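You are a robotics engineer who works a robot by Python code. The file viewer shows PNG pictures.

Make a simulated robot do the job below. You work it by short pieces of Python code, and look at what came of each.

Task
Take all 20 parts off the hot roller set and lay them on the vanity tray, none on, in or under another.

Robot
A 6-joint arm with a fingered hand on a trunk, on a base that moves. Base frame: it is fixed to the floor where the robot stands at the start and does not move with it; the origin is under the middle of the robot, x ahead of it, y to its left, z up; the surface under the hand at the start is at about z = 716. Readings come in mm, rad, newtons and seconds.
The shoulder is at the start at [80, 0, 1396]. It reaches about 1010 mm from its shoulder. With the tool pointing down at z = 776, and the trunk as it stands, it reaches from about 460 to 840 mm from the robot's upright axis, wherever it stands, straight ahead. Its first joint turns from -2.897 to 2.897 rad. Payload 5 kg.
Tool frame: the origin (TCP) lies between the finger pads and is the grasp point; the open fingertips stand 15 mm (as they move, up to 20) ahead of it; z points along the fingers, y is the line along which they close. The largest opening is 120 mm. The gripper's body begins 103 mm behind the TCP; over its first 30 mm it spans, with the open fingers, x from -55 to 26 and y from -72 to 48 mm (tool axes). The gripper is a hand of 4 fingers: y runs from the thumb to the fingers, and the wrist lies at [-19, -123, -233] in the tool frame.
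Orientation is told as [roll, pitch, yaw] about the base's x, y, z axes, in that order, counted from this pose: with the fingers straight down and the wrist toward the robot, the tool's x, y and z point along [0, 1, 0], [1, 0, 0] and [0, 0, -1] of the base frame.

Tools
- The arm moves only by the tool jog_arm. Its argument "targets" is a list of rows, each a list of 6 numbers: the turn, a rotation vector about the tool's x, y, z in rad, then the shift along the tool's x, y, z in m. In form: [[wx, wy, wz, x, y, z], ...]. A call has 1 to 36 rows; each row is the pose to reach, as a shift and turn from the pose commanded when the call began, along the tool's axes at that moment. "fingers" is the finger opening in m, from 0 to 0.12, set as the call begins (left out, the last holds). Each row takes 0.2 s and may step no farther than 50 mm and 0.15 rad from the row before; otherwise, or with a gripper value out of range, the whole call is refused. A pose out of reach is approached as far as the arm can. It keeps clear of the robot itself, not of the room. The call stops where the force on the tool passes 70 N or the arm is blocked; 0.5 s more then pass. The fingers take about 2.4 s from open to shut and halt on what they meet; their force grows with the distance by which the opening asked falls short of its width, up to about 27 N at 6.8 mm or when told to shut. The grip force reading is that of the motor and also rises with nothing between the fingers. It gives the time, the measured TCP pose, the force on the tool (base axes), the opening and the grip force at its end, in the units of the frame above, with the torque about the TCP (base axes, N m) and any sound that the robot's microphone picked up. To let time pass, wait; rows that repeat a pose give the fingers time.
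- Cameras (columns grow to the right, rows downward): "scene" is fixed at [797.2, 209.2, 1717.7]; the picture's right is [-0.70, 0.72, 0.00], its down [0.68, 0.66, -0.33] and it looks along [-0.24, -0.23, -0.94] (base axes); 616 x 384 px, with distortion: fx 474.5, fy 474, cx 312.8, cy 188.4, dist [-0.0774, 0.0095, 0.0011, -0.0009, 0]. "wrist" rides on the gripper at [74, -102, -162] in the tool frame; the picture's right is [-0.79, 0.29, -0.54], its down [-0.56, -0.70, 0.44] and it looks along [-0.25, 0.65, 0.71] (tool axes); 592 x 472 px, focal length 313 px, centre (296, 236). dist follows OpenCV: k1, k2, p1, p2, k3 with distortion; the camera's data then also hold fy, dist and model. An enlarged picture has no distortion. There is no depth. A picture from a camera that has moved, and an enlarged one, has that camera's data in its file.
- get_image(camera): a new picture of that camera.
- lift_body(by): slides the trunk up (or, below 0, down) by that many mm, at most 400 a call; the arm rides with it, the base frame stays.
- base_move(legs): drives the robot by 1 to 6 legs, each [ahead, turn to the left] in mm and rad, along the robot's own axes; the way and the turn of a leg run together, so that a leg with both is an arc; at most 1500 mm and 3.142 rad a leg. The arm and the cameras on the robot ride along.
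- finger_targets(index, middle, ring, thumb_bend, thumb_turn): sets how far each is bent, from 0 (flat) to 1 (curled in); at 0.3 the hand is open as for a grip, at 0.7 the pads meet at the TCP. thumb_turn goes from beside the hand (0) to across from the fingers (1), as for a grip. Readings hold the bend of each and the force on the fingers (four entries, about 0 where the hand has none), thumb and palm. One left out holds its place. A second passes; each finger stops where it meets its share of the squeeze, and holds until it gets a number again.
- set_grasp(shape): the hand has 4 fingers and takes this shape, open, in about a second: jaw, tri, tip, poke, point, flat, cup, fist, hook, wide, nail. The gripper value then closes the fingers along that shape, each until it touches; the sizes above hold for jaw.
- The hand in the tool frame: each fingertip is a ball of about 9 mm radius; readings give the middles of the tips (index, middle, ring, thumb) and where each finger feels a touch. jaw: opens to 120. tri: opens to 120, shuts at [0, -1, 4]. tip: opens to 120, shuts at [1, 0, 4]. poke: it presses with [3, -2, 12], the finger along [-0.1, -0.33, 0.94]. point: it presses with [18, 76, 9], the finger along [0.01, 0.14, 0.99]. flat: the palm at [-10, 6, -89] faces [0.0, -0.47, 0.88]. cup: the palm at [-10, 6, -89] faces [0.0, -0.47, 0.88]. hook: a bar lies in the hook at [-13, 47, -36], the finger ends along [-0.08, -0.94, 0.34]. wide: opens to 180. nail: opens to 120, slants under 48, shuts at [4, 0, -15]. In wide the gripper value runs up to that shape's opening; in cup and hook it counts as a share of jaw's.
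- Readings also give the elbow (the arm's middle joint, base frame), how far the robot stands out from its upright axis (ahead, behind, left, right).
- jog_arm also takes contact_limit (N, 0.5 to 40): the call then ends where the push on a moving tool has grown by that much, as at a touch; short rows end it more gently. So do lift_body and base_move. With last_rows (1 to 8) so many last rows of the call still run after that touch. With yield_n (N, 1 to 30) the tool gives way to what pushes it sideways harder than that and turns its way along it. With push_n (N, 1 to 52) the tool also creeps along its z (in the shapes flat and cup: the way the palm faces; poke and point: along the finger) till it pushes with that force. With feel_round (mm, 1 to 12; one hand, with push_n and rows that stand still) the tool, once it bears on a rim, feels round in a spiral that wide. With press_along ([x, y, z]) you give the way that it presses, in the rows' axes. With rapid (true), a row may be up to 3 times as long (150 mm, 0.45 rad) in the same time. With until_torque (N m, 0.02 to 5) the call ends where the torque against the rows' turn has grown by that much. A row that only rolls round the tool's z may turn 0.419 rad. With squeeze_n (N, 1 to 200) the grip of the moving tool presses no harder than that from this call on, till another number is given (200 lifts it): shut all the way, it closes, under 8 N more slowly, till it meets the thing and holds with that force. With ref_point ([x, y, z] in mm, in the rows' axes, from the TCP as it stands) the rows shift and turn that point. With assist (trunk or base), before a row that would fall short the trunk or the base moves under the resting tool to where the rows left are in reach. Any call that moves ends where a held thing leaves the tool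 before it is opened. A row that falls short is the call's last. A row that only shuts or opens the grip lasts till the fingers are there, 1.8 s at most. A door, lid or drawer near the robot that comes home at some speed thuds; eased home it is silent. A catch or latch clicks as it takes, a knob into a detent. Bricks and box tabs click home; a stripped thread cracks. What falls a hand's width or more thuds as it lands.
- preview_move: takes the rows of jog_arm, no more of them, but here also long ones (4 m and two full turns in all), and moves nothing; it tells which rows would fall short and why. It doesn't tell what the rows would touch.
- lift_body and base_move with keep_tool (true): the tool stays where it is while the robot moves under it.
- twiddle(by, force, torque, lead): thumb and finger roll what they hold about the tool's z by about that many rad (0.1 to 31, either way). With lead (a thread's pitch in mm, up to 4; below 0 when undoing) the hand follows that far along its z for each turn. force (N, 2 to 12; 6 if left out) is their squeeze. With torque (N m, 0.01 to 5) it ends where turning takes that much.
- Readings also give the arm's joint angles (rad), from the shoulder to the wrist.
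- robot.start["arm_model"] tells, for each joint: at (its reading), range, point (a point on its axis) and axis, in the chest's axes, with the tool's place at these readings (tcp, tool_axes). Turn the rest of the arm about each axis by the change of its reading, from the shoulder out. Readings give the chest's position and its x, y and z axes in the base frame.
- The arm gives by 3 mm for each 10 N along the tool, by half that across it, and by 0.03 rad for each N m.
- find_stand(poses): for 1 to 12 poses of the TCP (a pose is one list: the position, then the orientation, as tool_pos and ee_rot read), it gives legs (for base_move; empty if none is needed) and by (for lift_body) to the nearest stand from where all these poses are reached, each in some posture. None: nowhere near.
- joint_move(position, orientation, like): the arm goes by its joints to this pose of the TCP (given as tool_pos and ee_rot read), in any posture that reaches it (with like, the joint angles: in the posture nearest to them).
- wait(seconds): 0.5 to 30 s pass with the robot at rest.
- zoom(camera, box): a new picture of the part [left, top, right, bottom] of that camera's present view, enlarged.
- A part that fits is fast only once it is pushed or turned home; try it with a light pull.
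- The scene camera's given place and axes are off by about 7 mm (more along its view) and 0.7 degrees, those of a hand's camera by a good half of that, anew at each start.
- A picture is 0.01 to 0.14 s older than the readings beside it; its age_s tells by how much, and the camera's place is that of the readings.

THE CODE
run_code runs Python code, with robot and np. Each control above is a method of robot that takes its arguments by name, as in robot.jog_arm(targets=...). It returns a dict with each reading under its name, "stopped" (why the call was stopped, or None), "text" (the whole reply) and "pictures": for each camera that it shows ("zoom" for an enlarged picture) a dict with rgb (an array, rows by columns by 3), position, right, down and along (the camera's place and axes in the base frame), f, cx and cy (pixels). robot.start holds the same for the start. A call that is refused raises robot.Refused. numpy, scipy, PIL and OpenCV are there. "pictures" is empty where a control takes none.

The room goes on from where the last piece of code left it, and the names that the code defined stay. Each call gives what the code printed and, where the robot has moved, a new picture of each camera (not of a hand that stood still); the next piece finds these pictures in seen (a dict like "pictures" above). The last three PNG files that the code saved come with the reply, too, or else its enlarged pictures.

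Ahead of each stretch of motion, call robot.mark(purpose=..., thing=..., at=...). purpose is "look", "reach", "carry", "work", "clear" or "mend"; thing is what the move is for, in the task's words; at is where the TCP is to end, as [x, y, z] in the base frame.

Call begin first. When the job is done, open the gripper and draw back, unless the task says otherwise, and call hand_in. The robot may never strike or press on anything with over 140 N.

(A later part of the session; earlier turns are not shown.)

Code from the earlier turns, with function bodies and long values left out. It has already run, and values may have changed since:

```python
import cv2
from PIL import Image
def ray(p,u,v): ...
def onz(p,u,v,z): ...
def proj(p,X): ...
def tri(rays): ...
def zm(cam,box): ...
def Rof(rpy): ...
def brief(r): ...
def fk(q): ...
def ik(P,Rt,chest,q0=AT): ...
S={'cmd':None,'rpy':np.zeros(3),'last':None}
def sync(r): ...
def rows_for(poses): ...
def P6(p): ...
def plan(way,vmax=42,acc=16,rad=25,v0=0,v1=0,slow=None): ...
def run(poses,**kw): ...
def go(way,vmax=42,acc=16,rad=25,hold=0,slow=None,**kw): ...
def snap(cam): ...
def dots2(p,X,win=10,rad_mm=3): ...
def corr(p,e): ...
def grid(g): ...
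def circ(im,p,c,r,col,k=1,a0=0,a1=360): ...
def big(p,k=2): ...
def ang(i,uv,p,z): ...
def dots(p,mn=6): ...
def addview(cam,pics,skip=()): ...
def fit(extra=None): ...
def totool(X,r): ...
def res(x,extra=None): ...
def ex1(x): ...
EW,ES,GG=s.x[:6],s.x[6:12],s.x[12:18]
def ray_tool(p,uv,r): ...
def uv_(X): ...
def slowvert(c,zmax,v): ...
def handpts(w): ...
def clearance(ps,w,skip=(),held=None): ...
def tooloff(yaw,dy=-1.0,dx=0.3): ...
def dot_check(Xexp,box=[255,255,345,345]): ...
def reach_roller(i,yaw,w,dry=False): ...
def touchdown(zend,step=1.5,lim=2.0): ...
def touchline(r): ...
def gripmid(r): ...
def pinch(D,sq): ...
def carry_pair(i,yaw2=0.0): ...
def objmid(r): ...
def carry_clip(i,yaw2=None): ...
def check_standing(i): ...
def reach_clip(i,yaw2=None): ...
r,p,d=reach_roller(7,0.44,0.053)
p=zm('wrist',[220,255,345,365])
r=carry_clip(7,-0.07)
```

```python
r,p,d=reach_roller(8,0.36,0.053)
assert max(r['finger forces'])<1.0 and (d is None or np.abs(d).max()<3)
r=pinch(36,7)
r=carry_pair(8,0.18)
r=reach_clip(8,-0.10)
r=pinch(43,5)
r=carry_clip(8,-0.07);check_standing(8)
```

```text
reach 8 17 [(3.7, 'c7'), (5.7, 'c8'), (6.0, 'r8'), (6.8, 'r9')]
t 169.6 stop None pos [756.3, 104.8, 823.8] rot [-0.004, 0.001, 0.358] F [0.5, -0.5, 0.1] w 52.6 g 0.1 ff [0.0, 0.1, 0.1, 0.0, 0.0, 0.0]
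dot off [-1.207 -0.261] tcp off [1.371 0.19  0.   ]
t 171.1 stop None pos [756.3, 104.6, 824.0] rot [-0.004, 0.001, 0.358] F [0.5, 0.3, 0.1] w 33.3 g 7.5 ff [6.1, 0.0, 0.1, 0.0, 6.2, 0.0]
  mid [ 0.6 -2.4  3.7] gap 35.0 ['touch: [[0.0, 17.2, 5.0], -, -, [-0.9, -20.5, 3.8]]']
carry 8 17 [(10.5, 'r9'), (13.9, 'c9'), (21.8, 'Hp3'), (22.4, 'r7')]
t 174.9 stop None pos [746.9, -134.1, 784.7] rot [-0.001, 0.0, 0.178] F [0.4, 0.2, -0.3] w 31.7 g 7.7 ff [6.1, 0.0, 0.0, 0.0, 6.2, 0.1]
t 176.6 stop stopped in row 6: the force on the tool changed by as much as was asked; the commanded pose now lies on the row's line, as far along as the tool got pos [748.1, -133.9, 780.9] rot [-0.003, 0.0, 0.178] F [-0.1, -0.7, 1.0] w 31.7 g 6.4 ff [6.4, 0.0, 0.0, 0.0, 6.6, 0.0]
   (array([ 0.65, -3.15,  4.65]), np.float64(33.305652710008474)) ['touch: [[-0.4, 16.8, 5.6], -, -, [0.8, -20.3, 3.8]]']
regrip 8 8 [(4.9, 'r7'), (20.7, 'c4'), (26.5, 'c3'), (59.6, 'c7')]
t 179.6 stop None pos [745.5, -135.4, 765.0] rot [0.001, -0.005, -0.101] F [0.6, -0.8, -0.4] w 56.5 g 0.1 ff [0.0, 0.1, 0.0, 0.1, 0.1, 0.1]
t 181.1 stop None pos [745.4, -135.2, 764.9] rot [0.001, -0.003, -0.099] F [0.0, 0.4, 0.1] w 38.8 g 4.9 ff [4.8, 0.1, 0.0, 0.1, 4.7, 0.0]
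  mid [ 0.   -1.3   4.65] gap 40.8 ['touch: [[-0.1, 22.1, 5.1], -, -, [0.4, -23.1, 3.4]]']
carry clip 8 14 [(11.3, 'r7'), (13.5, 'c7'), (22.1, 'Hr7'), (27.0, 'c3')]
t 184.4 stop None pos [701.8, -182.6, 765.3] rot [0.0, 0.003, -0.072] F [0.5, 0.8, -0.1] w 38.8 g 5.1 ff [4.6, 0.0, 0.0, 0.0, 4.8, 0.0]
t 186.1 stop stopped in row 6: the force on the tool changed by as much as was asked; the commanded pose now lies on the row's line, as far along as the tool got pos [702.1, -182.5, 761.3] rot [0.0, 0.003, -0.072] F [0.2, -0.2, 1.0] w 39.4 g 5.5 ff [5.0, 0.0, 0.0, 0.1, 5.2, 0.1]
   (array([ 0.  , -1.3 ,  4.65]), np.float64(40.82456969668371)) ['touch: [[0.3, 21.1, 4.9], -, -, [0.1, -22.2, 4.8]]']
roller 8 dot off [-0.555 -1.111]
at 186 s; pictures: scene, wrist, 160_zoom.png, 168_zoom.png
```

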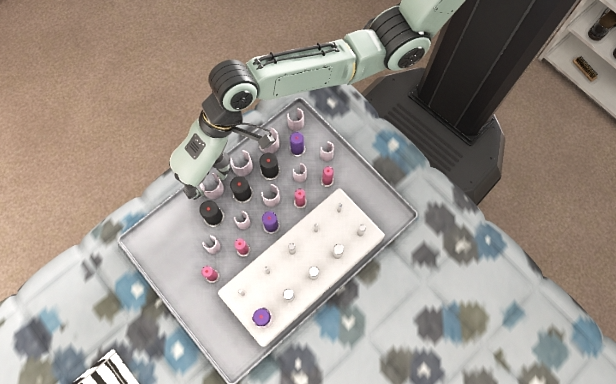

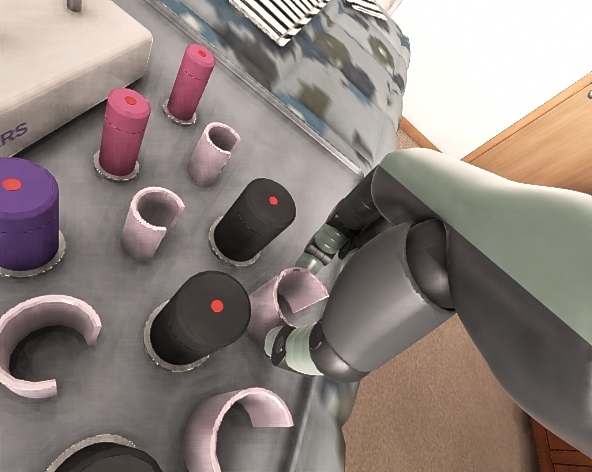

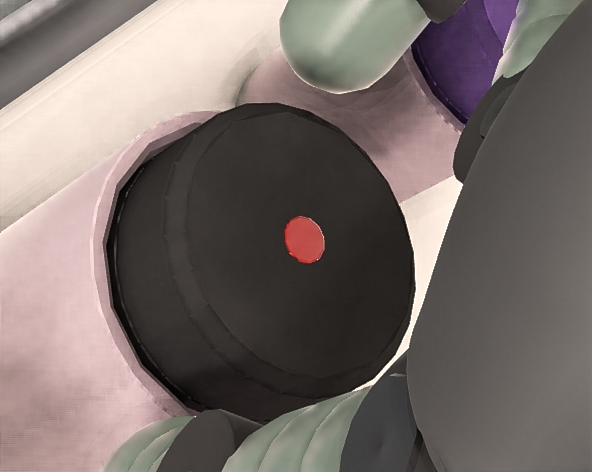

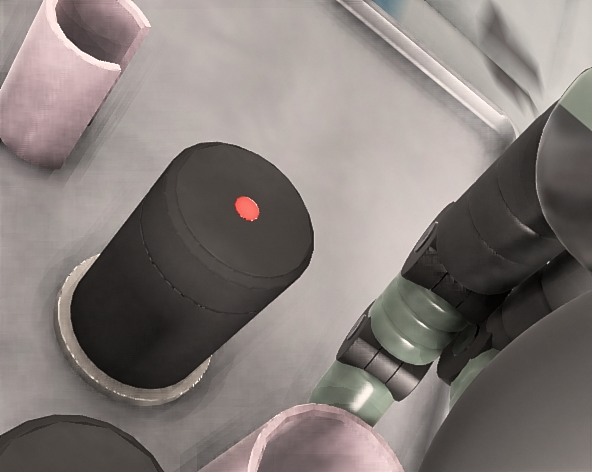

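```python
r,p,d=reach_roller(9,-0.07,0.053)
assert max(r['finger forces'])<1.0 and (d is None or np.abs(d).max()<3.5)
r=pinch(28,6)
r=carry_pair(9,-0.07)
r=reach_clip(9)
r=pinch(35,5)
r=carry_clip(9);check_standing(9)
```

```text
reach 9 16 [(3.7, 'c8'), (7.7, 'c7'), (9.1, 'c9'), (10.0, 'r9')]
t 190.5 stop None pos [818.3, 100.0, 821.3] rot [0.0, 0.005, -0.072] F [-0.1, 0.5, 0.2] w 52.9 g 0.1 ff [0.1, 0.0, 0.1, 0.1, 0.0, 0.1]
dot off [-1.643 -0.935] tcp off [-0.628  0.444 -2.5  ]
t 192.2 stop None pos [818.1, 101.0, 821.3] rot [0.0, 0.003, -0.072] F [0.0, 0.7, 1.2] w 26.1 g 6.1 ff [5.4, 0.0, 0.0, 0.0, 5.2, 0.0]
  mid [ 0.6  -2.15  3.75] gap 25.8 ['touch: [[0.6, 15.6, 8.4], -, -, [0.5, -16.9, 6.2]]']
carry 9 17 [(21.8, 'Hp4'), (24.4, 'r8'), (28.7, 'p8'), (32.4, 'Hc4')]
t 196.1 stop None pos [826.3, -142.0, 783.7] rot [0.0, 0.003, -0.072] F [0.2, 0.6, -0.4] w 25.3 g 6.2 ff [5.1, 0.0, 0.1, 0.0, 5.3, 0.0]
t 197.7 stop stopped in row 6: the force on the tool changed by as much as was asked; the commanded pose now lies on the row's line, as far along as the tool got pos [827.7, -140.5, 778.9] rot [0.0, 0.003, -0.072] F [0.5, -0.7, 1.4] w 25.4 g 5.2 ff [5.5, 0.0, 0.0, 0.0, 5.6, 0.0]
   (array([ 0.6 , -2.15,  3.75]), np.float64(25.763683574397625)) ['touch: [[0.7, 14.1, 6.1], -, -, [0.4, -17.0, 5.8]]']
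regrip 9 6 [(9.2, 'r8'), (27.3, 'c4'), (62.9, 'c8'), (71.0, 'c3')]
t 200.3 stop None pos [827.8, -139.0, 762.5] rot [0.0, 0.003, -0.072] F [0.1, -0.5, -0.7] w 49.3 g 0.2 ff [0.1, 0.0, 0.1, 0.1, 0.0, 0.0]
t 201.8 stop None pos [827.7, -138.9, 762.7] rot [0.0, 0.003, -0.072] F [0.0, -0.1, 0.5] w 32.5 g 4.8 ff [4.3, 0.1, 0.0, 0.0, 4.3, 0.0]
  mid [ 0.45 -2.05  4.4 ] gap 34.3 ['touch: [[-0.1, 16.8, 5.1], -, -, [0.4, -19.8, 3.1]]']
carry clip 9 14 [(15.7, 'r8'), (16.5, 'c8'), (26.1, 'Hr8'), (28.1, 'c4')]
t 205.0 stop None pos [782.7, -187.6, 763.5] rot [0.0, 0.005, -0.072] F [-0.7, 0.1, -0.1] w 32.5 g 5.4 ff [4.2, 0.1, 0.0, 0.0, 4.2, 0.0]
t 206.7 stop stopped in row 6: the force on the tool changed by as much as was asked; the commanded pose now lies on the row's line, as far along as the tool got pos [782.0, -188.5, 759.4] rot [0.0, 0.003, -0.072] F [0.3, 0.6, 1.0] w 32.0 g 5.3 ff [4.4, 0.1, 0.1, 0.0, 4.3, 0.0]
   (array([ 0.6 , -1.7 ,  4.15]), np.float64(33.652395878603734)) ['touch: [[-0.3, 16.6, 4.5], -, -, [-1.7, -19.4, 2.8]]']
roller 9 dot off [-1.723 -0.884]
at 207 s; pictures: scene, wrist, 171_zoom.png, 179_zoom.png
```

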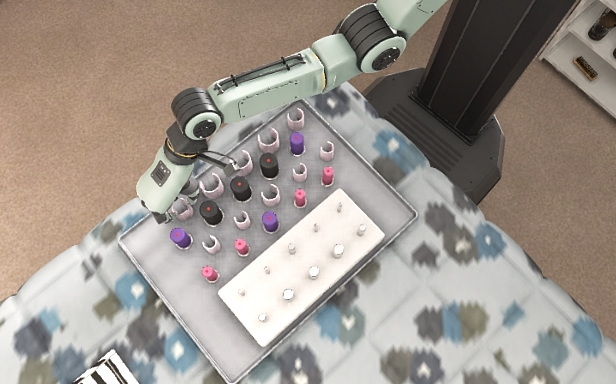

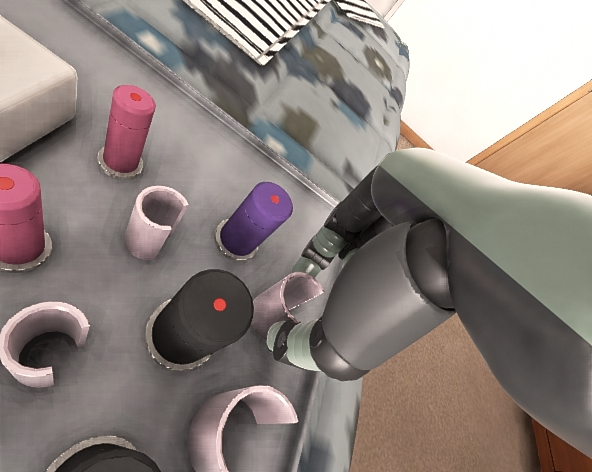

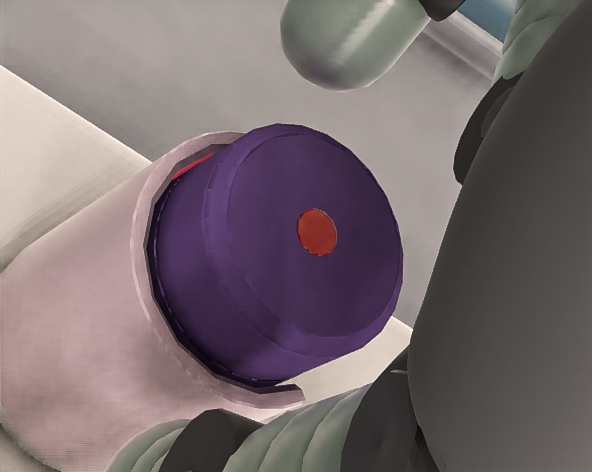

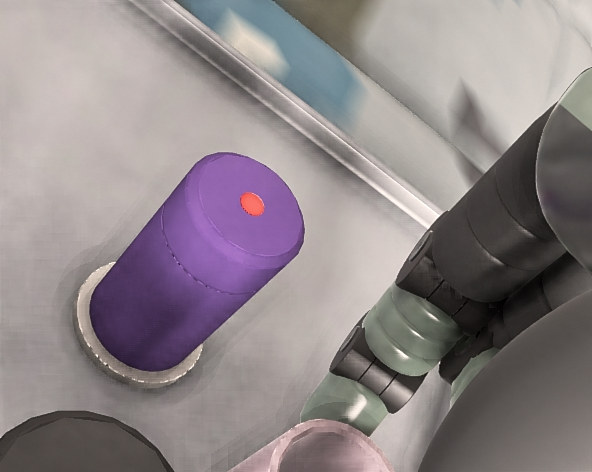

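```python
c=S['cmd'].copy()
robot.mark(purpose='clear',thing='clip of the purple roller',at=[700.0,-260.0,940.0])
ps=[np.r_[c,S['rpy']]]*2+plan([c+[0,0,70]],vmax=30,acc=12)
print(clearance(ps,52))
r=run(ps,fingers=0.052);brief(r)
r=go([[700,-260,940,-0.07]],vmax=30,acc=10,fingers=0.12);brief(r)
f1=zm('scene',[140,90,400,350]);Image.fromarray(big(f1)).save('a.png')
f2=zm('scene',[150,100,340,260]);Image.fromarray(big(f2)).save('b.png')
q=corr(f1,ES)
for uv in []: pass
s_end=snap('scene');s0=robot.start['pictures']['scene']
ov=(0.5*s_end['rgb'].astype(float)+0.5*s0['rgb']).astype(np.uint8);Image.fromarray(cv2.resize(ov,None,fx=2,fy=2)).save('c.png')
```

```text
[(7.2, 'c9'), (7.6, 'c8'), (22.4, 'r8'), (26.9, 'r9')]
t 209.5 stop None pos [782.6, -188.6, 828.4] rot [0.0, 0.003, -0.072] F [0.2, -0.2, -0.2] w 51.0 g 0.2 ff [0.1, 0.0, 0.1, 0.0, 0.1, 0.0]
t 211.6 stop None pos [698.6, -259.5, 939.0] rot [0.0, 0.003, -0.072] F [-0.3, 0.3, -0.5] w 115.6 g 0.2 ff [0.1, 0.0, 0.1, 0.1, 0.0, 0.0]
at 212 s; pictures: scene, wrist, a.png, b.png, c.png
```

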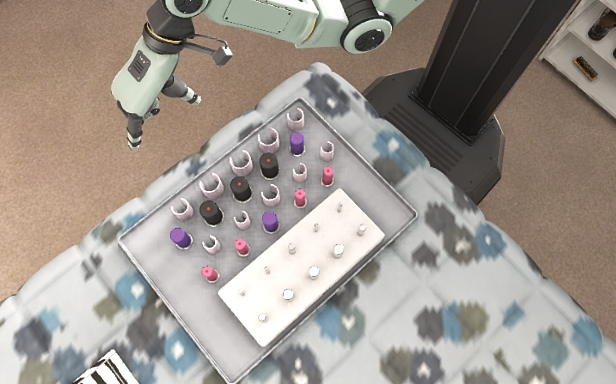

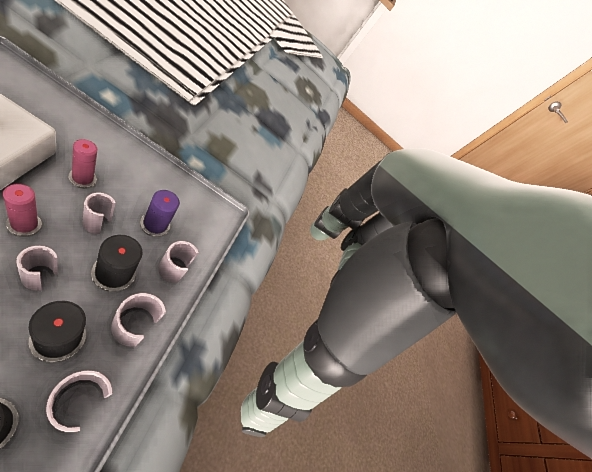

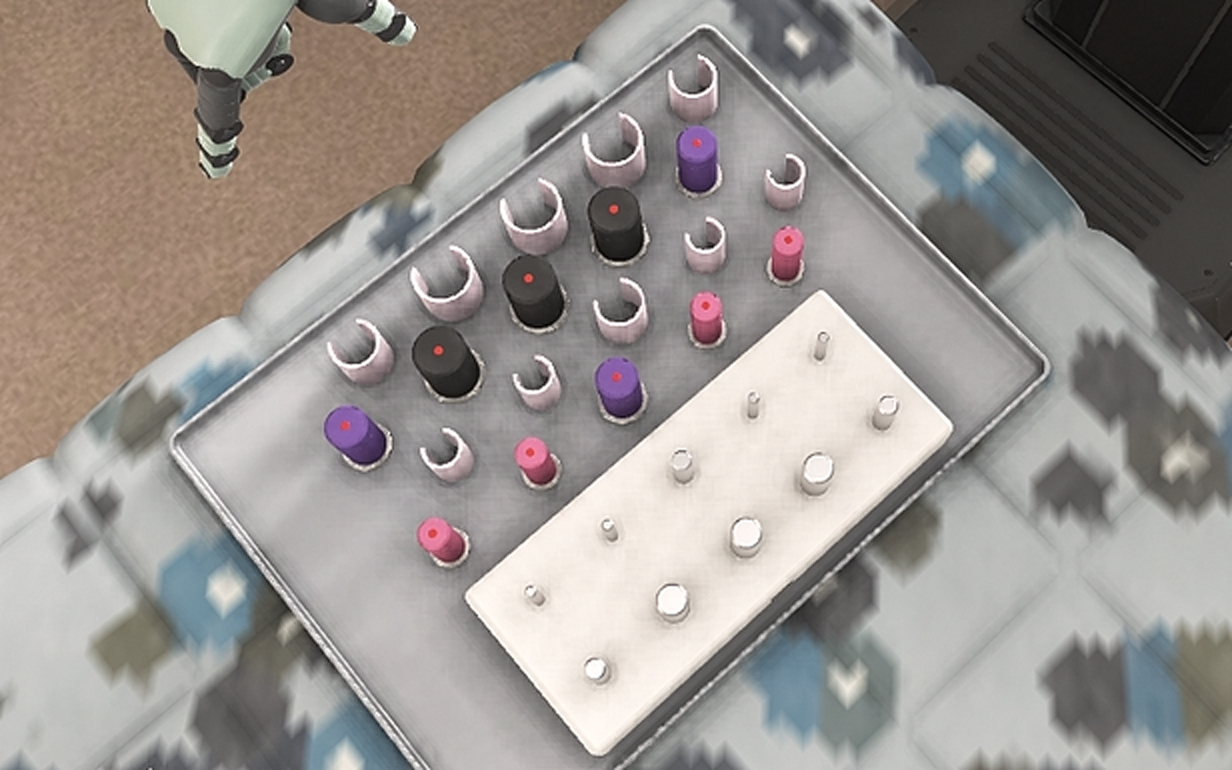

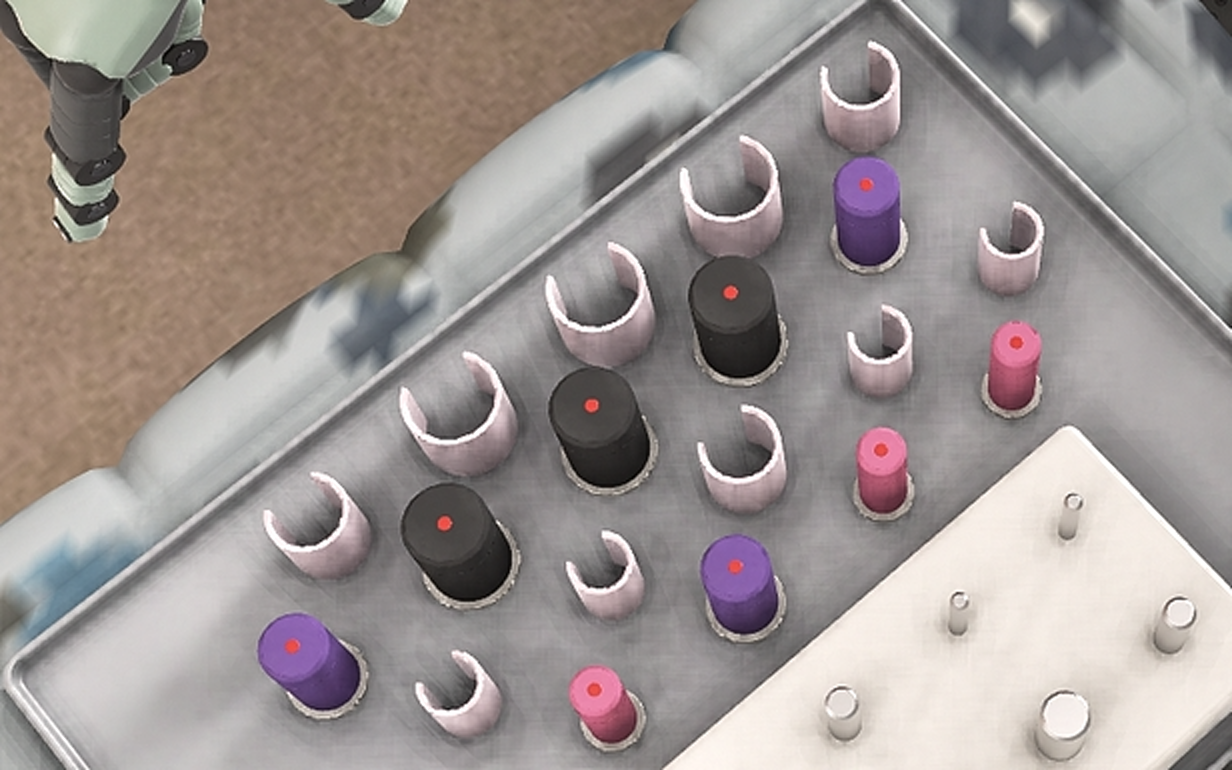

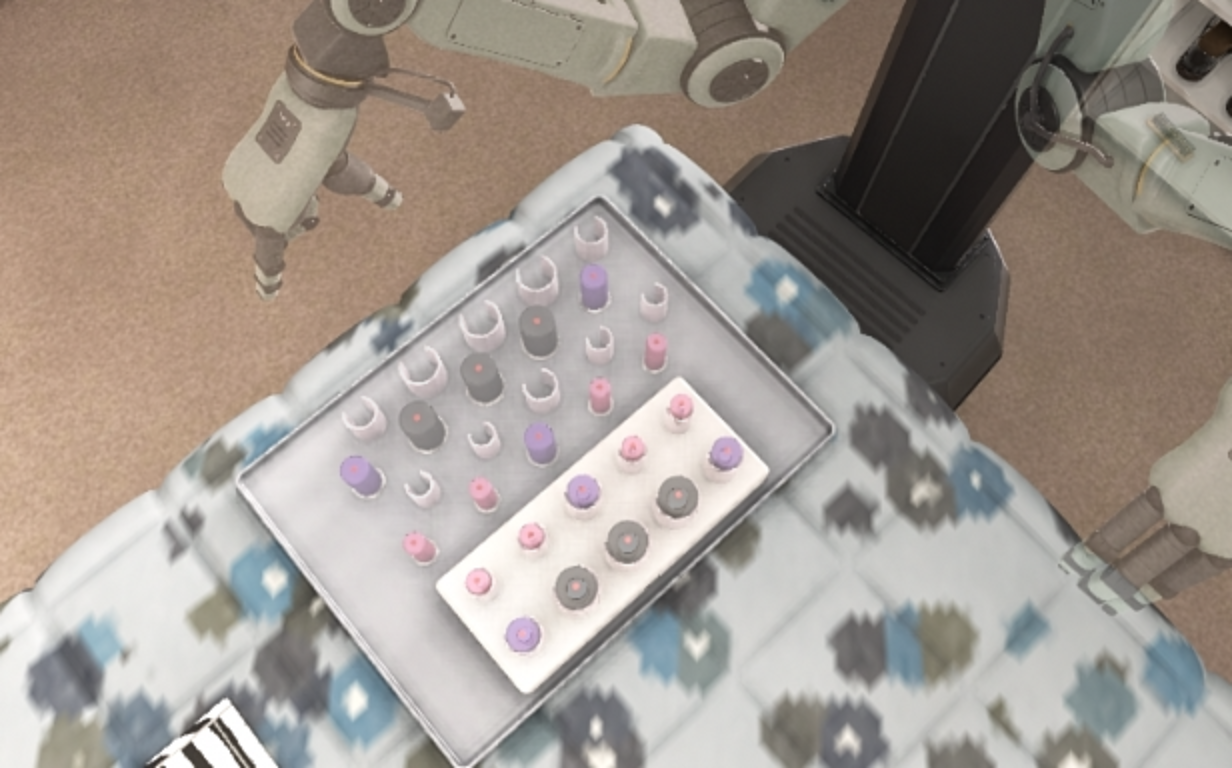

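Request:
hand_in()

```text
Handed in.
```

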